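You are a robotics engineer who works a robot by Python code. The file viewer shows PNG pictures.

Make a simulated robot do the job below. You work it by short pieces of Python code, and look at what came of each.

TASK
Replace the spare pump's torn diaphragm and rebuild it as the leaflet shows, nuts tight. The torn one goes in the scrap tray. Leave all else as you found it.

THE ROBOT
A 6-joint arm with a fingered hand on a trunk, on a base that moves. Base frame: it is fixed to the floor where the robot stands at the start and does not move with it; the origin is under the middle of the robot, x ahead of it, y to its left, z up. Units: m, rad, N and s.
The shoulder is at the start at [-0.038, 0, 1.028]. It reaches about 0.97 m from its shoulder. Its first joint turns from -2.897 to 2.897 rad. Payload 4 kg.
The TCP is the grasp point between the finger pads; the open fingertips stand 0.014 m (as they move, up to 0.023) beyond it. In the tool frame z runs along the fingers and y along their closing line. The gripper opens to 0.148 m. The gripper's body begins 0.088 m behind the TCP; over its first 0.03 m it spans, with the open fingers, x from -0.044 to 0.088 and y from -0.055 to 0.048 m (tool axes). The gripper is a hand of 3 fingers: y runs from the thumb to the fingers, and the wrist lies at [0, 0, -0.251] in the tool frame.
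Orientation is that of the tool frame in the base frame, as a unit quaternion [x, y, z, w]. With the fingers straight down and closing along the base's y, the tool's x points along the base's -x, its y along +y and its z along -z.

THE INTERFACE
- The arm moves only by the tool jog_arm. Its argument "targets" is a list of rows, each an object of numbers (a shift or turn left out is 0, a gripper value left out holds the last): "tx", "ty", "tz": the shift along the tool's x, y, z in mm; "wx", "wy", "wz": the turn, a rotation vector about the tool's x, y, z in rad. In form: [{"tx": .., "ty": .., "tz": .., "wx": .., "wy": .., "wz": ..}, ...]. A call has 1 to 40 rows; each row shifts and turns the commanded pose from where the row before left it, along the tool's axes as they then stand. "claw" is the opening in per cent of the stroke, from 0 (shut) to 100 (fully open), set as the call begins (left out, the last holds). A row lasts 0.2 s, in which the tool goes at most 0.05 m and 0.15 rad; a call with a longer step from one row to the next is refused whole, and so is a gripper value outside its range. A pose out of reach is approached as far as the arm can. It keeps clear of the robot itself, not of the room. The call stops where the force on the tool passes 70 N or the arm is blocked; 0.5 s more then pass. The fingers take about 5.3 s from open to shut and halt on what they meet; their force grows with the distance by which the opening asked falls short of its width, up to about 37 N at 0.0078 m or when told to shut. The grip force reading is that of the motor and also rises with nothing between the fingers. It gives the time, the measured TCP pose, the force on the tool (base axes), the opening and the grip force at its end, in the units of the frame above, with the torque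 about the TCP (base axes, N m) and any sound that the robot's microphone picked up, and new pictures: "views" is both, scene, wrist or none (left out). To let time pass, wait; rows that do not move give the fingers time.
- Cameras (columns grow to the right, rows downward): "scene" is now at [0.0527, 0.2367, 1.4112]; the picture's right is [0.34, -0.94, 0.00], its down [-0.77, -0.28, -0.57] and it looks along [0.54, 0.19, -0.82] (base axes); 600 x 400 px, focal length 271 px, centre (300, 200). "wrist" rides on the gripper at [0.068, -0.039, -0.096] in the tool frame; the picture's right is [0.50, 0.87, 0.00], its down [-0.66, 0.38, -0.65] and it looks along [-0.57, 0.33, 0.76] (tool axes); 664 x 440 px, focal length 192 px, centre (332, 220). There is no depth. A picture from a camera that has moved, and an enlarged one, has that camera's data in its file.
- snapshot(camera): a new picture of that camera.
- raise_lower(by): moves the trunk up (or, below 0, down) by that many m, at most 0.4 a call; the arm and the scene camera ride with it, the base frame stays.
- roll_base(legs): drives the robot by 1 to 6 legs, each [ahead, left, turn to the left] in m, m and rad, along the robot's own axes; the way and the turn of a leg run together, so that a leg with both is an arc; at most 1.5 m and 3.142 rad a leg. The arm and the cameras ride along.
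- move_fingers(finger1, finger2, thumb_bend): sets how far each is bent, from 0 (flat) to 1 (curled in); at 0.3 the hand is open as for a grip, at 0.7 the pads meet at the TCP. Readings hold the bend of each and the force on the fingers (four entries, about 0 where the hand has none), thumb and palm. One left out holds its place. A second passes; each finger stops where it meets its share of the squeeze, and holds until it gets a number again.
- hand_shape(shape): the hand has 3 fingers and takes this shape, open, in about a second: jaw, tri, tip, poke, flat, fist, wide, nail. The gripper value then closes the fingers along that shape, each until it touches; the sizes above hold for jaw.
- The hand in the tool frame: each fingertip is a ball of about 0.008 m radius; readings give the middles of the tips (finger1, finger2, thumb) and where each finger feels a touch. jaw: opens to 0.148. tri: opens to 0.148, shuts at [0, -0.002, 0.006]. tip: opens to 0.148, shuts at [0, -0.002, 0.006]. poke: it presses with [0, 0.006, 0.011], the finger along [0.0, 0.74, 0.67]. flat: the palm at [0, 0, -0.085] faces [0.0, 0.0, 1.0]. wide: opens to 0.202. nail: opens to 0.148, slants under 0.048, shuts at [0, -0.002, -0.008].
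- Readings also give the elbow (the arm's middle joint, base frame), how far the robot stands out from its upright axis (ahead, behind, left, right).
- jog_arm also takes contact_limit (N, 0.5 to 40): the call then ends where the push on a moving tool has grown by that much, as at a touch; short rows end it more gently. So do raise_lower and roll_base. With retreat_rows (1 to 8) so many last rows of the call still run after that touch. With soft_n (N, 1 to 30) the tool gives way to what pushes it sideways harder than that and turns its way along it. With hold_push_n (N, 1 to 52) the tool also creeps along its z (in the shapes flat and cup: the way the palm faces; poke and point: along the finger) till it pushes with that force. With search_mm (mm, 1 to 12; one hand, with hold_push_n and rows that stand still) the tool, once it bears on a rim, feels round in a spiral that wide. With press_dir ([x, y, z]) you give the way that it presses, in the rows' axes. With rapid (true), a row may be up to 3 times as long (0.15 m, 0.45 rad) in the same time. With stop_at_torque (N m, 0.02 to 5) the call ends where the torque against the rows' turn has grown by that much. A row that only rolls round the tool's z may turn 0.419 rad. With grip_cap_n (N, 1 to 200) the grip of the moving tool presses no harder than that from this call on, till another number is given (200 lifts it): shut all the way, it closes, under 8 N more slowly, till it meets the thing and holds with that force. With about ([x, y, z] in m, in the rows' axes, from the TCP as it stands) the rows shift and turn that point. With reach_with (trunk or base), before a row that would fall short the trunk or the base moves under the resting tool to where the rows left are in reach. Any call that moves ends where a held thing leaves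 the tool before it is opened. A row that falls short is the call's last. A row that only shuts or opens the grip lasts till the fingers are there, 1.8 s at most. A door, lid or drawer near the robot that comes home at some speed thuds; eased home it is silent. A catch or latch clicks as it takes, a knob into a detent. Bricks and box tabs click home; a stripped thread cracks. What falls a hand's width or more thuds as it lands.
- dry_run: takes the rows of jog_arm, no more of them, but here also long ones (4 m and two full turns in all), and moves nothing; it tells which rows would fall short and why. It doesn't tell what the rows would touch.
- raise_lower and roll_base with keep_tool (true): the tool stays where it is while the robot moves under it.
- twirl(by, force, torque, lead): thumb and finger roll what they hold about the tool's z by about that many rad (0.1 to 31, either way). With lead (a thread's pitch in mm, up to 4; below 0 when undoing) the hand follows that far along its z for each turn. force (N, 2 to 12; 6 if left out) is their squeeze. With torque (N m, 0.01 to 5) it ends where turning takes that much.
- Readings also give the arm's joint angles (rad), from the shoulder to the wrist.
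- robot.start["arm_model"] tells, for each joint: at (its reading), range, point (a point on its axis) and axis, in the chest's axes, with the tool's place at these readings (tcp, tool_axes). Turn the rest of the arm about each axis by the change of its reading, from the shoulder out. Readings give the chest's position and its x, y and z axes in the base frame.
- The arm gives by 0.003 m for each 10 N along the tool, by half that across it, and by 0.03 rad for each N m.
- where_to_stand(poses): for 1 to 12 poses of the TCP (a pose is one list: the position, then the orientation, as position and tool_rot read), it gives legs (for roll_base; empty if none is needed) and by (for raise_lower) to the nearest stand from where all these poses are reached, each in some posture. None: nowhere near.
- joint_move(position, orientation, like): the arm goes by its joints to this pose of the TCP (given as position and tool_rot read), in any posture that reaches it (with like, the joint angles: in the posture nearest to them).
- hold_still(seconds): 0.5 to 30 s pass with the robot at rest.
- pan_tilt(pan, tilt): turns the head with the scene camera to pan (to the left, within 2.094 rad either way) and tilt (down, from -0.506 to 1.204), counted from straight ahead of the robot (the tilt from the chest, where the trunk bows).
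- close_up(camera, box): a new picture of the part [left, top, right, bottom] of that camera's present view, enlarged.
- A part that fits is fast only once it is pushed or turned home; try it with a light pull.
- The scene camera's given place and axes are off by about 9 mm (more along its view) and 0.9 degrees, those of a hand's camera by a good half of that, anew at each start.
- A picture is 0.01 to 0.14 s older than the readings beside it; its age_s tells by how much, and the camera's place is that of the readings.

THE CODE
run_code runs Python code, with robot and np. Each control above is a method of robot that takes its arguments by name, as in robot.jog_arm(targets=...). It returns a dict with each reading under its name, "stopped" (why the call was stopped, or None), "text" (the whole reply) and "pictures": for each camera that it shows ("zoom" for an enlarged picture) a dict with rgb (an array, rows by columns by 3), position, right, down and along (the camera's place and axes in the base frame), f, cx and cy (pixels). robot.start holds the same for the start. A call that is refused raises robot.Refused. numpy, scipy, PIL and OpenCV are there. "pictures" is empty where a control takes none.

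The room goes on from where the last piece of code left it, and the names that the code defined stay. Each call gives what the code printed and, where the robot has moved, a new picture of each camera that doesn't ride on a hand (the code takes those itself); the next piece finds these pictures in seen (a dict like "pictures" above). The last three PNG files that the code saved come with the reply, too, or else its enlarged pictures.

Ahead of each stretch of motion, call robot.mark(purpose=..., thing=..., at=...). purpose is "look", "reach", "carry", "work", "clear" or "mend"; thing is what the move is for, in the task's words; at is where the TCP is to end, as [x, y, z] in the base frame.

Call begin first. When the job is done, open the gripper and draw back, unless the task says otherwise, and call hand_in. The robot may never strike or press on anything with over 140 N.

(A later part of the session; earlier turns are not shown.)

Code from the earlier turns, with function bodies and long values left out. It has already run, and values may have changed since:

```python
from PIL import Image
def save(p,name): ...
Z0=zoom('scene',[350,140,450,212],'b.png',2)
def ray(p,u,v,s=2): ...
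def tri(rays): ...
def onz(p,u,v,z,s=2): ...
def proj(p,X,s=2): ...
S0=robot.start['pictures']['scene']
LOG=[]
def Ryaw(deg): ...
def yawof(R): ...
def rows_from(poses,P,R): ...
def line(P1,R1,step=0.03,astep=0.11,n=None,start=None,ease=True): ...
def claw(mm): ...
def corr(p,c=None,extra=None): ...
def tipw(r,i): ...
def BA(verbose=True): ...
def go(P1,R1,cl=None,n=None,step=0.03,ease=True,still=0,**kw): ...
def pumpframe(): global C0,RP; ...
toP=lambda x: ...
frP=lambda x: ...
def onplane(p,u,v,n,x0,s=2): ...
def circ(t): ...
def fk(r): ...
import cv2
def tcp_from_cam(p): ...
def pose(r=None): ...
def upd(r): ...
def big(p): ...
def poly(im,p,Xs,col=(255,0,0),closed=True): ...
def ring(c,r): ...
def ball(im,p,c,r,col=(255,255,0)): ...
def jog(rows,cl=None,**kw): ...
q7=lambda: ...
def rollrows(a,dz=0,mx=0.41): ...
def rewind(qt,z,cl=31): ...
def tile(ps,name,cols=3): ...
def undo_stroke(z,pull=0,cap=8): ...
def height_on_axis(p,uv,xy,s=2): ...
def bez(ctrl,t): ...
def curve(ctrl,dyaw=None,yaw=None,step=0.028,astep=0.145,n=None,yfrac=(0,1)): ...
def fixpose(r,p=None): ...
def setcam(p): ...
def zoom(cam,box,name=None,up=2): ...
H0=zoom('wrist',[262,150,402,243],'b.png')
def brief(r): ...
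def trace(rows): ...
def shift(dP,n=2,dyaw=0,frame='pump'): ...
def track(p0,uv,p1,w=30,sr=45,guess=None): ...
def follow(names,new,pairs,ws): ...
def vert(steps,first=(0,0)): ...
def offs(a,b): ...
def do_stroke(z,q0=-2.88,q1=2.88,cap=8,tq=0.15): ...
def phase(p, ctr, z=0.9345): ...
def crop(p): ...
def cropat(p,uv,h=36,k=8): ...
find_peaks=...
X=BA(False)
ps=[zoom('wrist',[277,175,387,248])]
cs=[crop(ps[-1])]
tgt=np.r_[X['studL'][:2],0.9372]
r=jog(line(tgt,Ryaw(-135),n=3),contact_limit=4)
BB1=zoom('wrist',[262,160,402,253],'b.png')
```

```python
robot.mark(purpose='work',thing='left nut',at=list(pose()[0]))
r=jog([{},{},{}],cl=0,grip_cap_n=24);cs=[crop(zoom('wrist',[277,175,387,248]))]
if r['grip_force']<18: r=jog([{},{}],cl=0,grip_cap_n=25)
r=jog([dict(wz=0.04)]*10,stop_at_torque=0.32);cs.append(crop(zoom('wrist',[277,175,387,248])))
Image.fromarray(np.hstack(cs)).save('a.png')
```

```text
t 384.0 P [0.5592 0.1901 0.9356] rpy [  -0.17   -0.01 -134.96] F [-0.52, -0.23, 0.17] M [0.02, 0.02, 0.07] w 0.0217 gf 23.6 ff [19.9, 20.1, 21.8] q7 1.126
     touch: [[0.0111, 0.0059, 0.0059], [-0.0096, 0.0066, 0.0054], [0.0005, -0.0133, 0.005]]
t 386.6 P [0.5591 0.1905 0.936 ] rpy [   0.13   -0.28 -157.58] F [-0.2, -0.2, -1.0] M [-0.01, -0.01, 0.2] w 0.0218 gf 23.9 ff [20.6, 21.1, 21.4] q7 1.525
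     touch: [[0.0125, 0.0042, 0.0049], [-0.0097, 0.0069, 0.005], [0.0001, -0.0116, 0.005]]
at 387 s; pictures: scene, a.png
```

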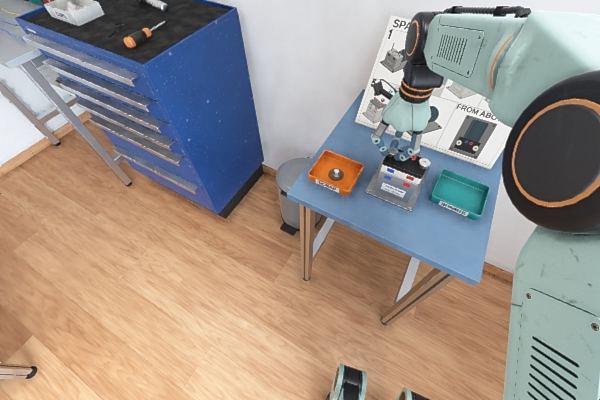

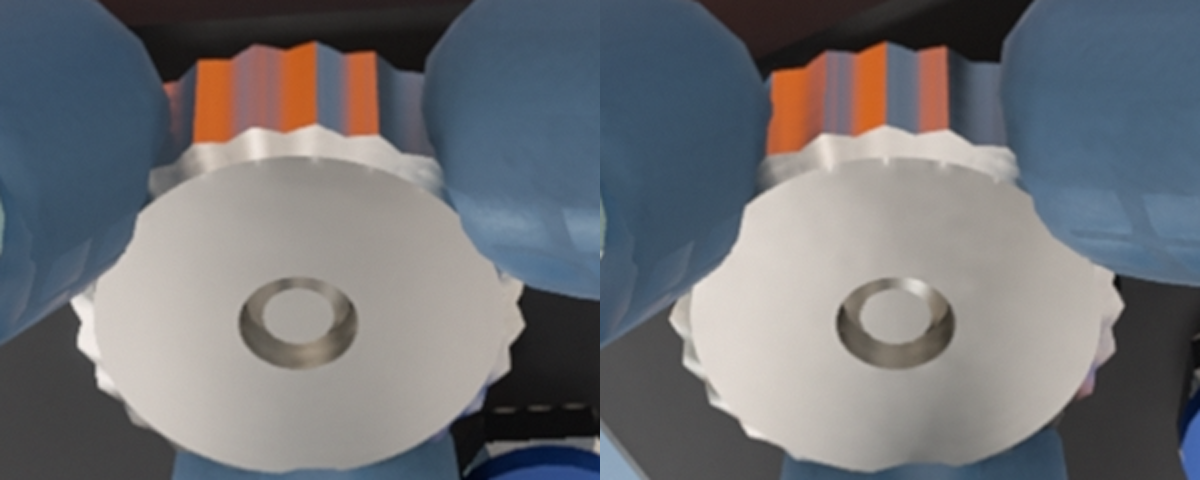

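```python
r=jog([dict(wz=0.04)]*15,stop_at_torque=0.13);cs.append(crop(zoom('wrist',[277,175,387,248])))
Image.fromarray(np.hstack(cs)).save('a.png')
BC0=zoom('wrist',[262,160,402,253],'b.png')
```

```text
t 389.7 P [0.5592 0.1902 0.936 ] rpy [  -0.     -0.27 -173.61] F [-1.1, -0.9, -0.2] M [0.0, 0.0, 0.28] w 0.0218 gf 23.9 ff [21.0, 22.0, 21.8] q7 1.801
     touch: [[0.0108, 0.007, 0.0047], [-0.0109, 0.0051, 0.0052], [-0.0001, -0.0119, 0.0049]] | stopped in row 8: the torque grew by the amount asked; the commanded pose is now the measured one
at 390 s; pictures: scene, a.png, b.png
```

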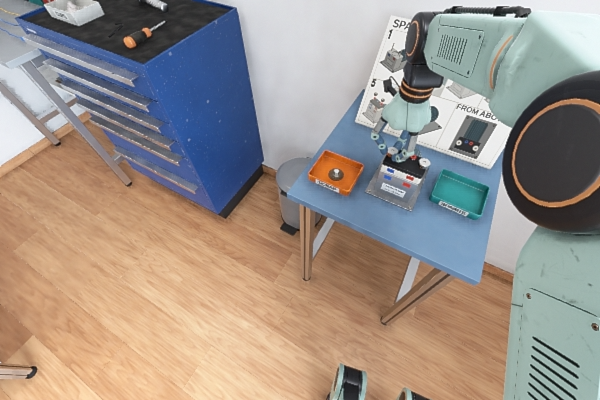

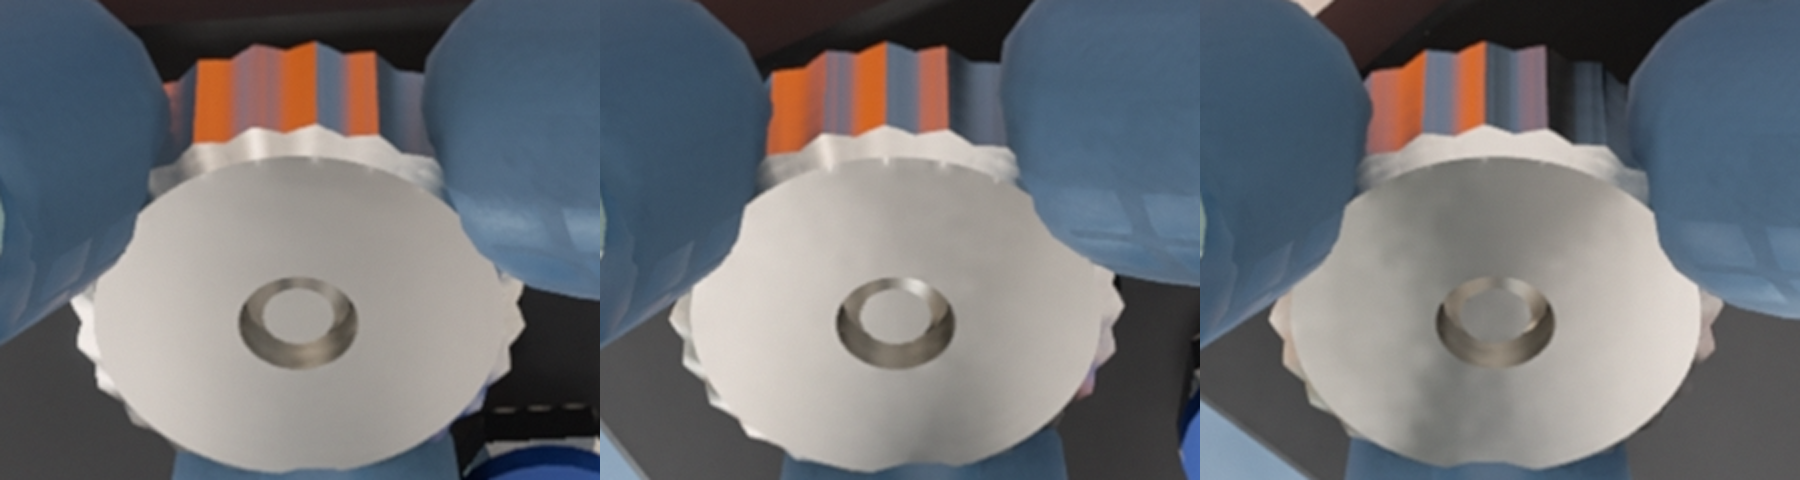

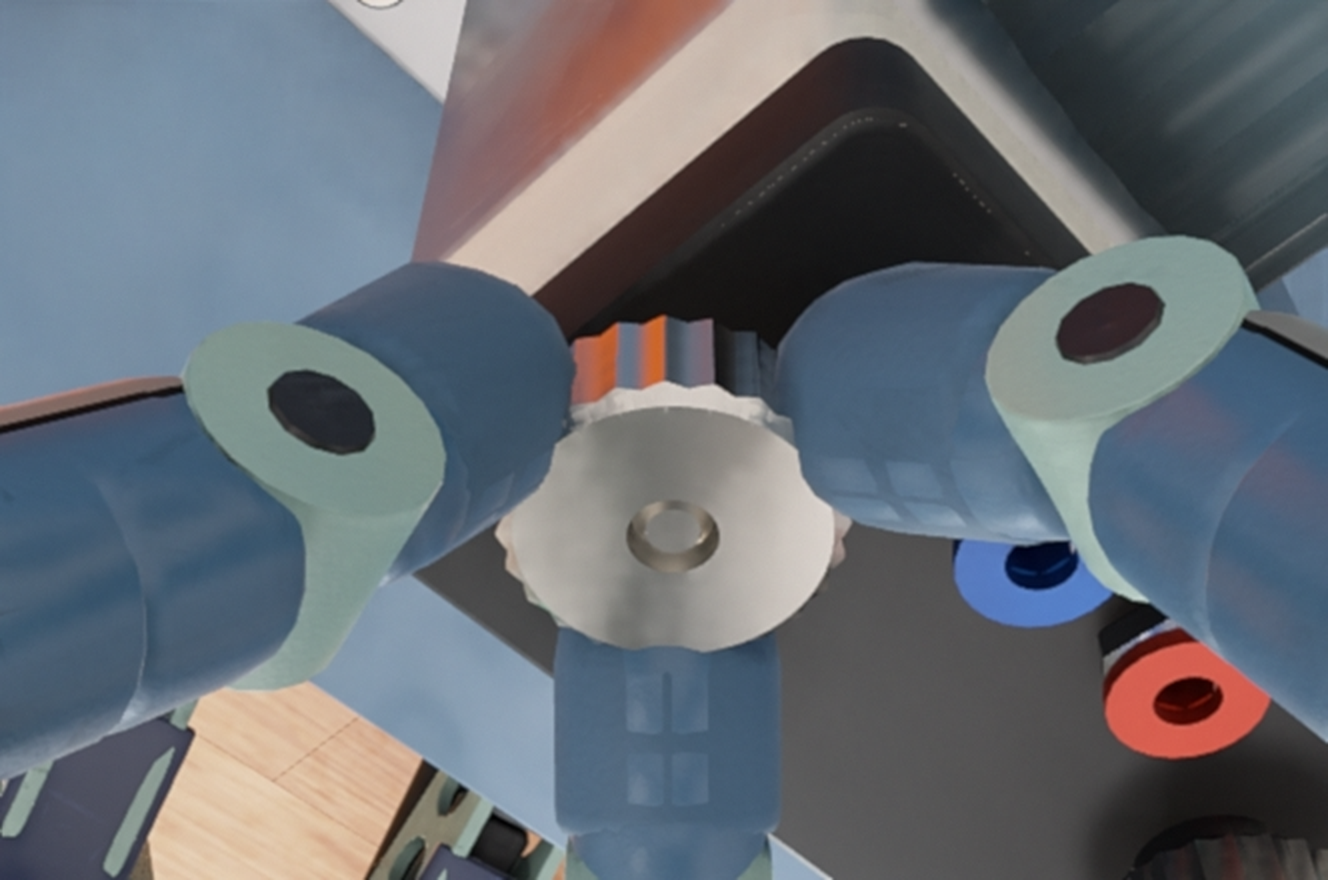

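```python
def studoff(p,uv):
    im=cropat(p,uv);g=cv2.cvtColor(im,cv2.COLOR_RGB2GRAY).astype(float)[:,268:308].mean(1);dg=np.gradient(cv2.GaussianBlur(g[:,None],(1,0),0,sigmaY=2)[:,0])
    pk,_=find_peaks(np.abs(dg),height=0.7);print([(int(i),round(float(dg[i]),1)) for i in pk]);return im
Image.fromarray(np.hstack([studoff(H0,(665,451)),studoff(BB1,(671,537)),studoff(BC0,(673,536))])).save('a.png')
ZZ=zoom('scene',[350,140,450,212],'b.png')
for nm,uv,w in [('nutR',(876,243),24),('screw',(709,744),26),('redlow',(674,499),50),('redmark',(711,424),50),('cover corner',(835,415),30)]:
    u,v=track(Z0,uv,ZZ,w=w,sr=8);print(nm,np.array(u)-uv,v)
print([l for r in LOG for l in r['text'].split('\n') if any(k in l for k in ('sound','heard','crack','thud','click'))])
```

```text
[(158, -7.3), (186, 7.4), (352, -7.8), (410, -0.8), (427, 7.4)]
[(182, 0.8), (348, -3.3), (365, 1.4), (394, -0.8), (400, -0.9), (407, -0.8), (418, -0.8), (434, 4.7)]
[(146, -1.6), (183, 2.0), (357, -1.3), (432, -1.0)]
nutR [-0.286   0.7824] 0.94
screw [-0.007   0.0534] 0.98
redlow [ 0.5032 -0.0733] 0.98
redmark [ 0.4558 -0.1331] 0.95
cover corner [-4.0592  0.7742] 0.97
[]
at 390 s; pictures: a.png, b.png
```

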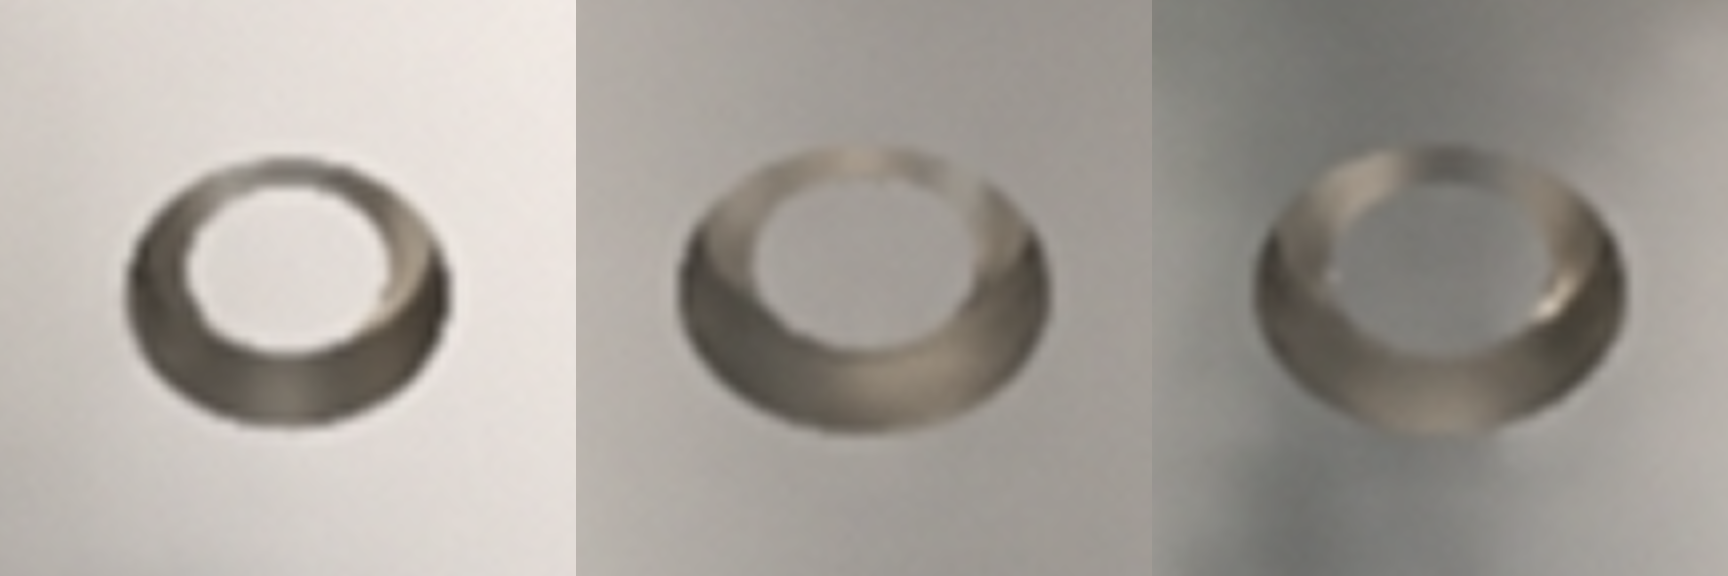

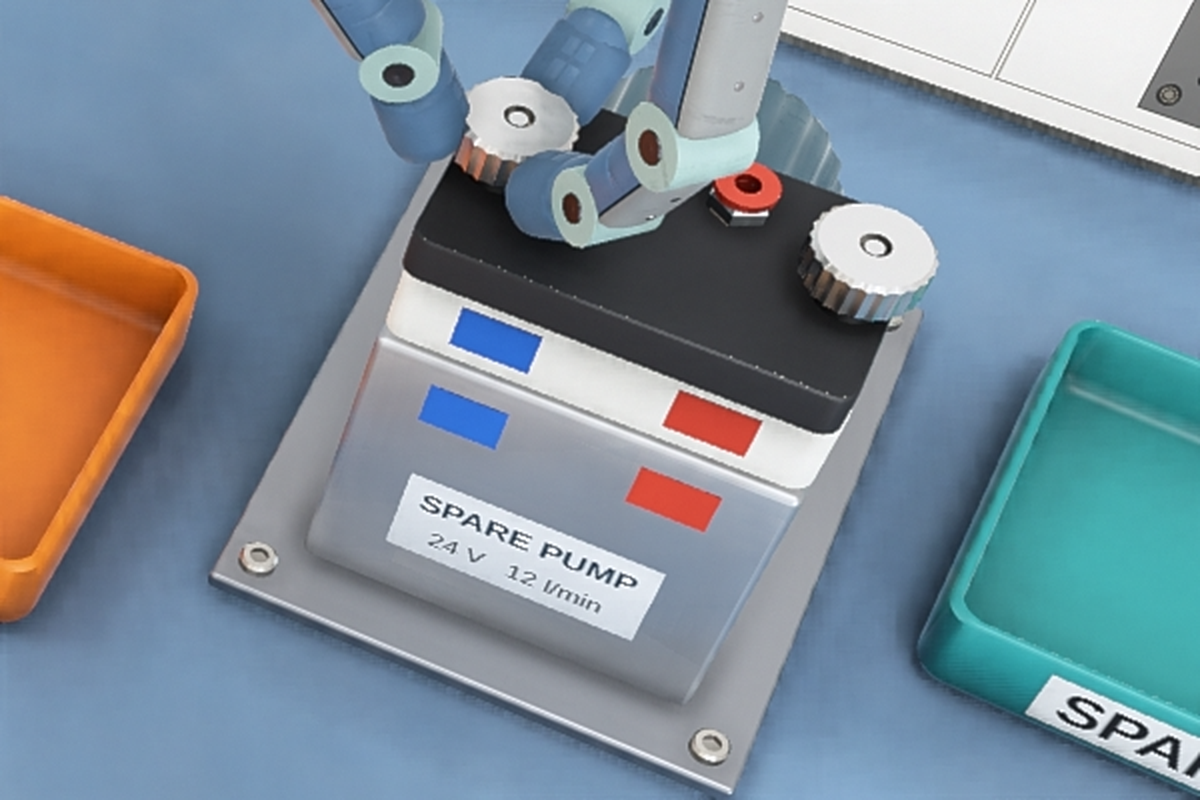

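```python
end=np.array([0.46,0.0,1.08])
robot.mark(purpose='clear',thing='left nut',at=list(end))
r=jog([{}],cl=33)
r=jog([dict(tz=-4),dict(tz=-8),dict(tz=-10)],contact_limit=6)
assert not r['stopped']
P,R=pose()
rows=curve([P+[0,0,0.10],end]);print(robot.dry_run(targets=rows)['text'])
r=jog(rows,cl=100)
ZF=zoom('scene',[350,140,450,212],'a.png')
zoom('scene',[285,100,525,260],'b.png')
now=robot.snapshot(camera='scene')['pictures']['scene']
Image.fromarray(np.hstack([S0['rgb'],now['rgb']]).astype(np.uint8)).save('c.png')
```

```text
t 391.0 P [0.5595 0.1899 0.9362] rpy [   0.01   -0.28 -174.14] F [-0.18, -0.42, 0.13] M [0.03, 0.03, -0.03] w 0.0322 gf 0.1 ff [0.0, 0.0, 0.1] q7 1.81
t 392.3 P [0.5596 0.1903 0.9588] rpy [  -0.05   -0.18 -174.13] F [-0.2, -0.1, 0.4] M [0.02, 0.0, -0.03] w 0.0336 gf 0.0 ff [0.1, 0.1, 0.0] q7 1.808
every row is in reach
fingertips at the last pose, as now bent (base frame): [[0.482, -0.011, 1.072], [0.44, -0.015, 1.074], [0.457, 0.024, 1.073]]
t 395.3 P [0.4593 0.0001 1.0791] rpy [  -0.07   -0.25 -174.15] F [0.4, -0.5, -0.1] M [0.0, 0.01, 0.0] w 0.0983 gf 0.1 ff [0.0, 0.1, 0.0] q7 1.466
at 395 s; pictures: scene, a.png, b.png, c.png
```

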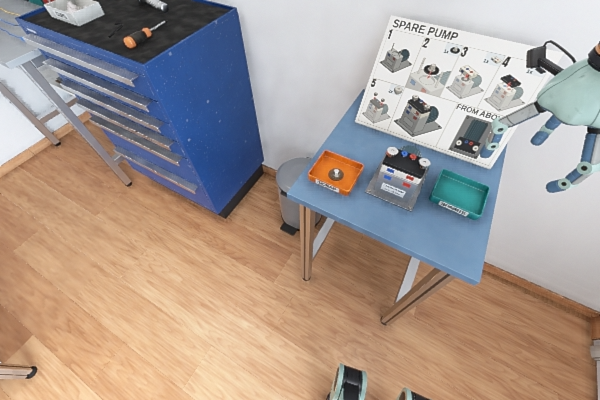

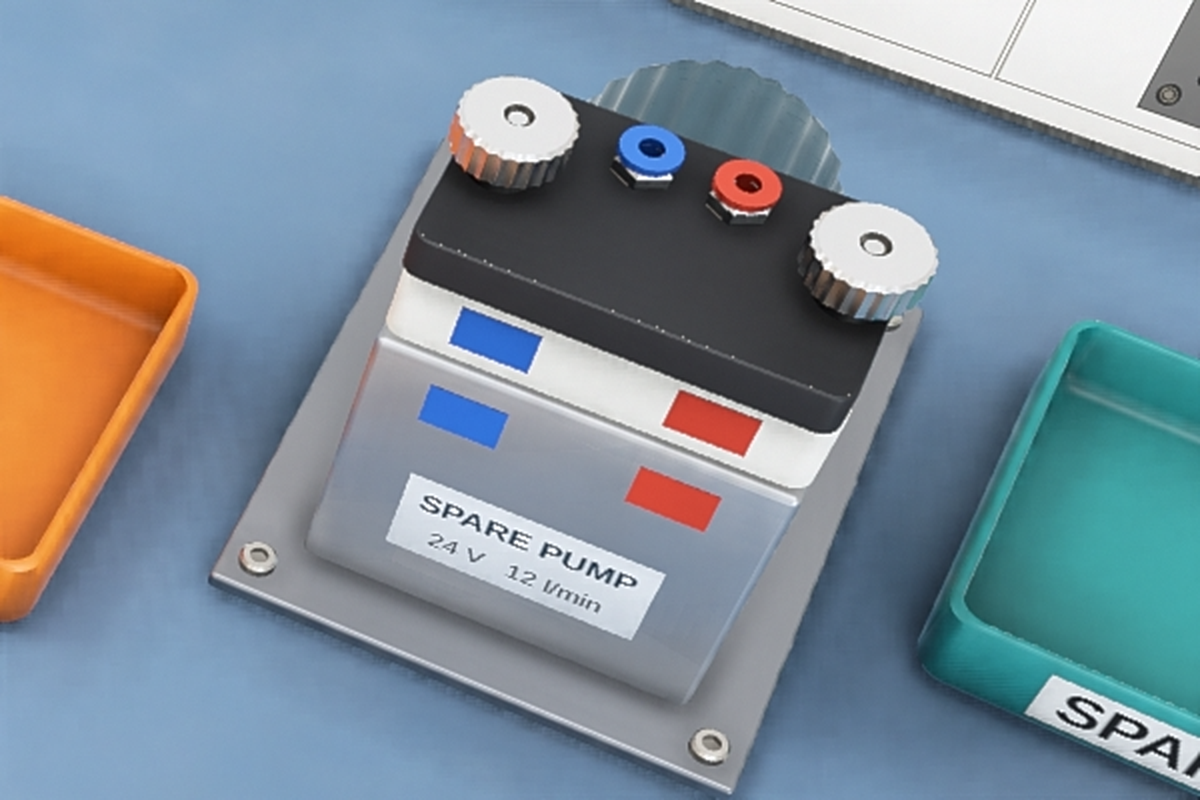

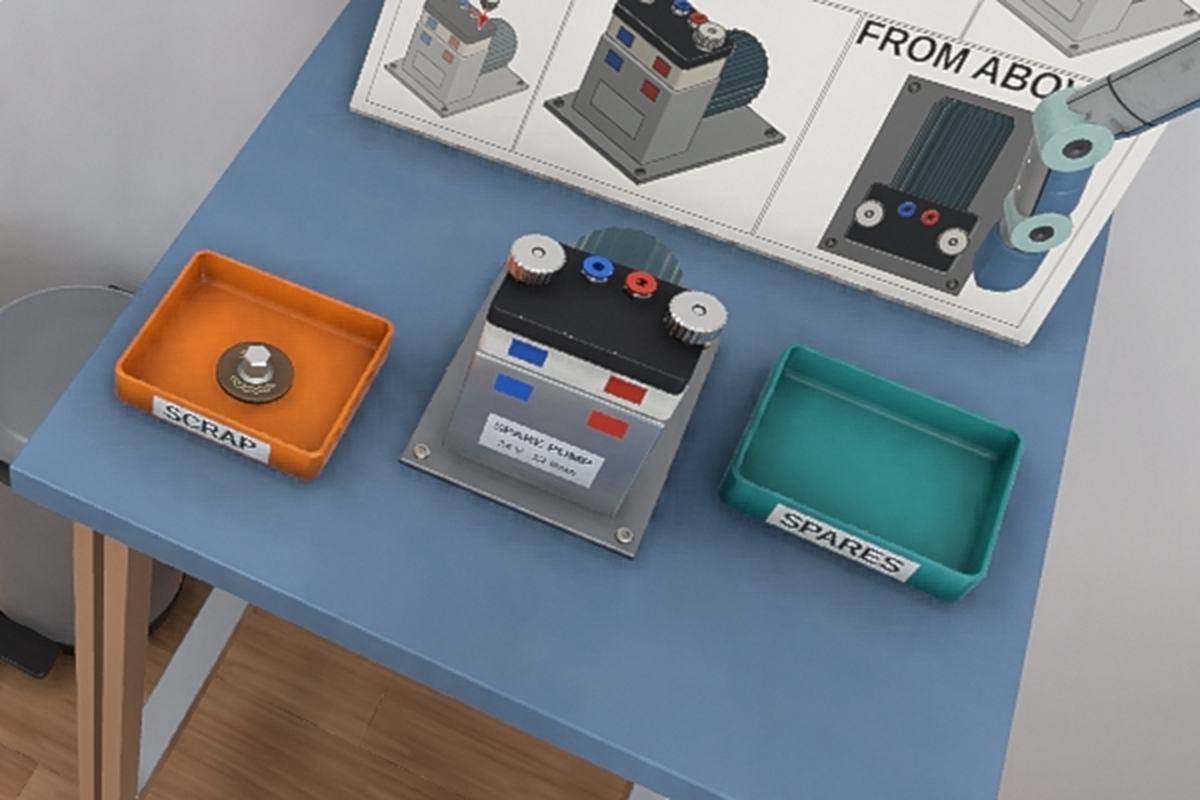

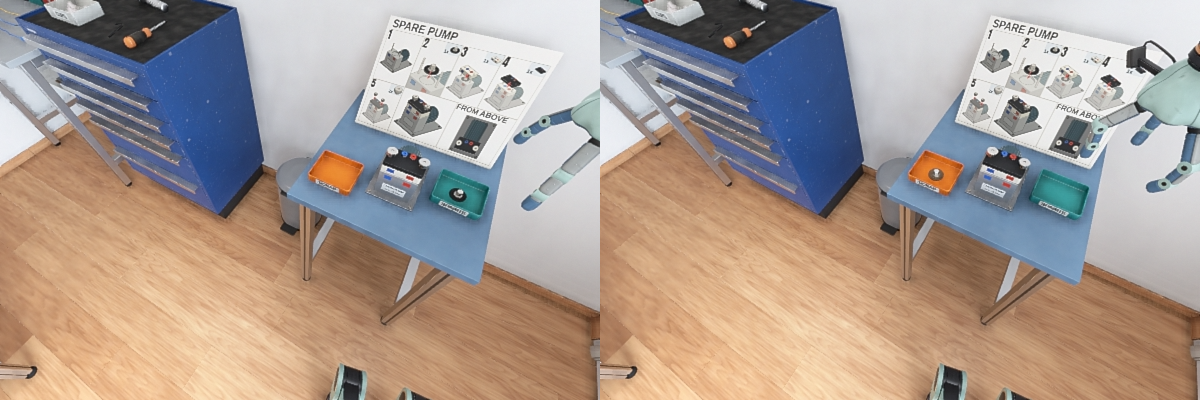

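Request:
hand_in()

```text
Handed in.
```

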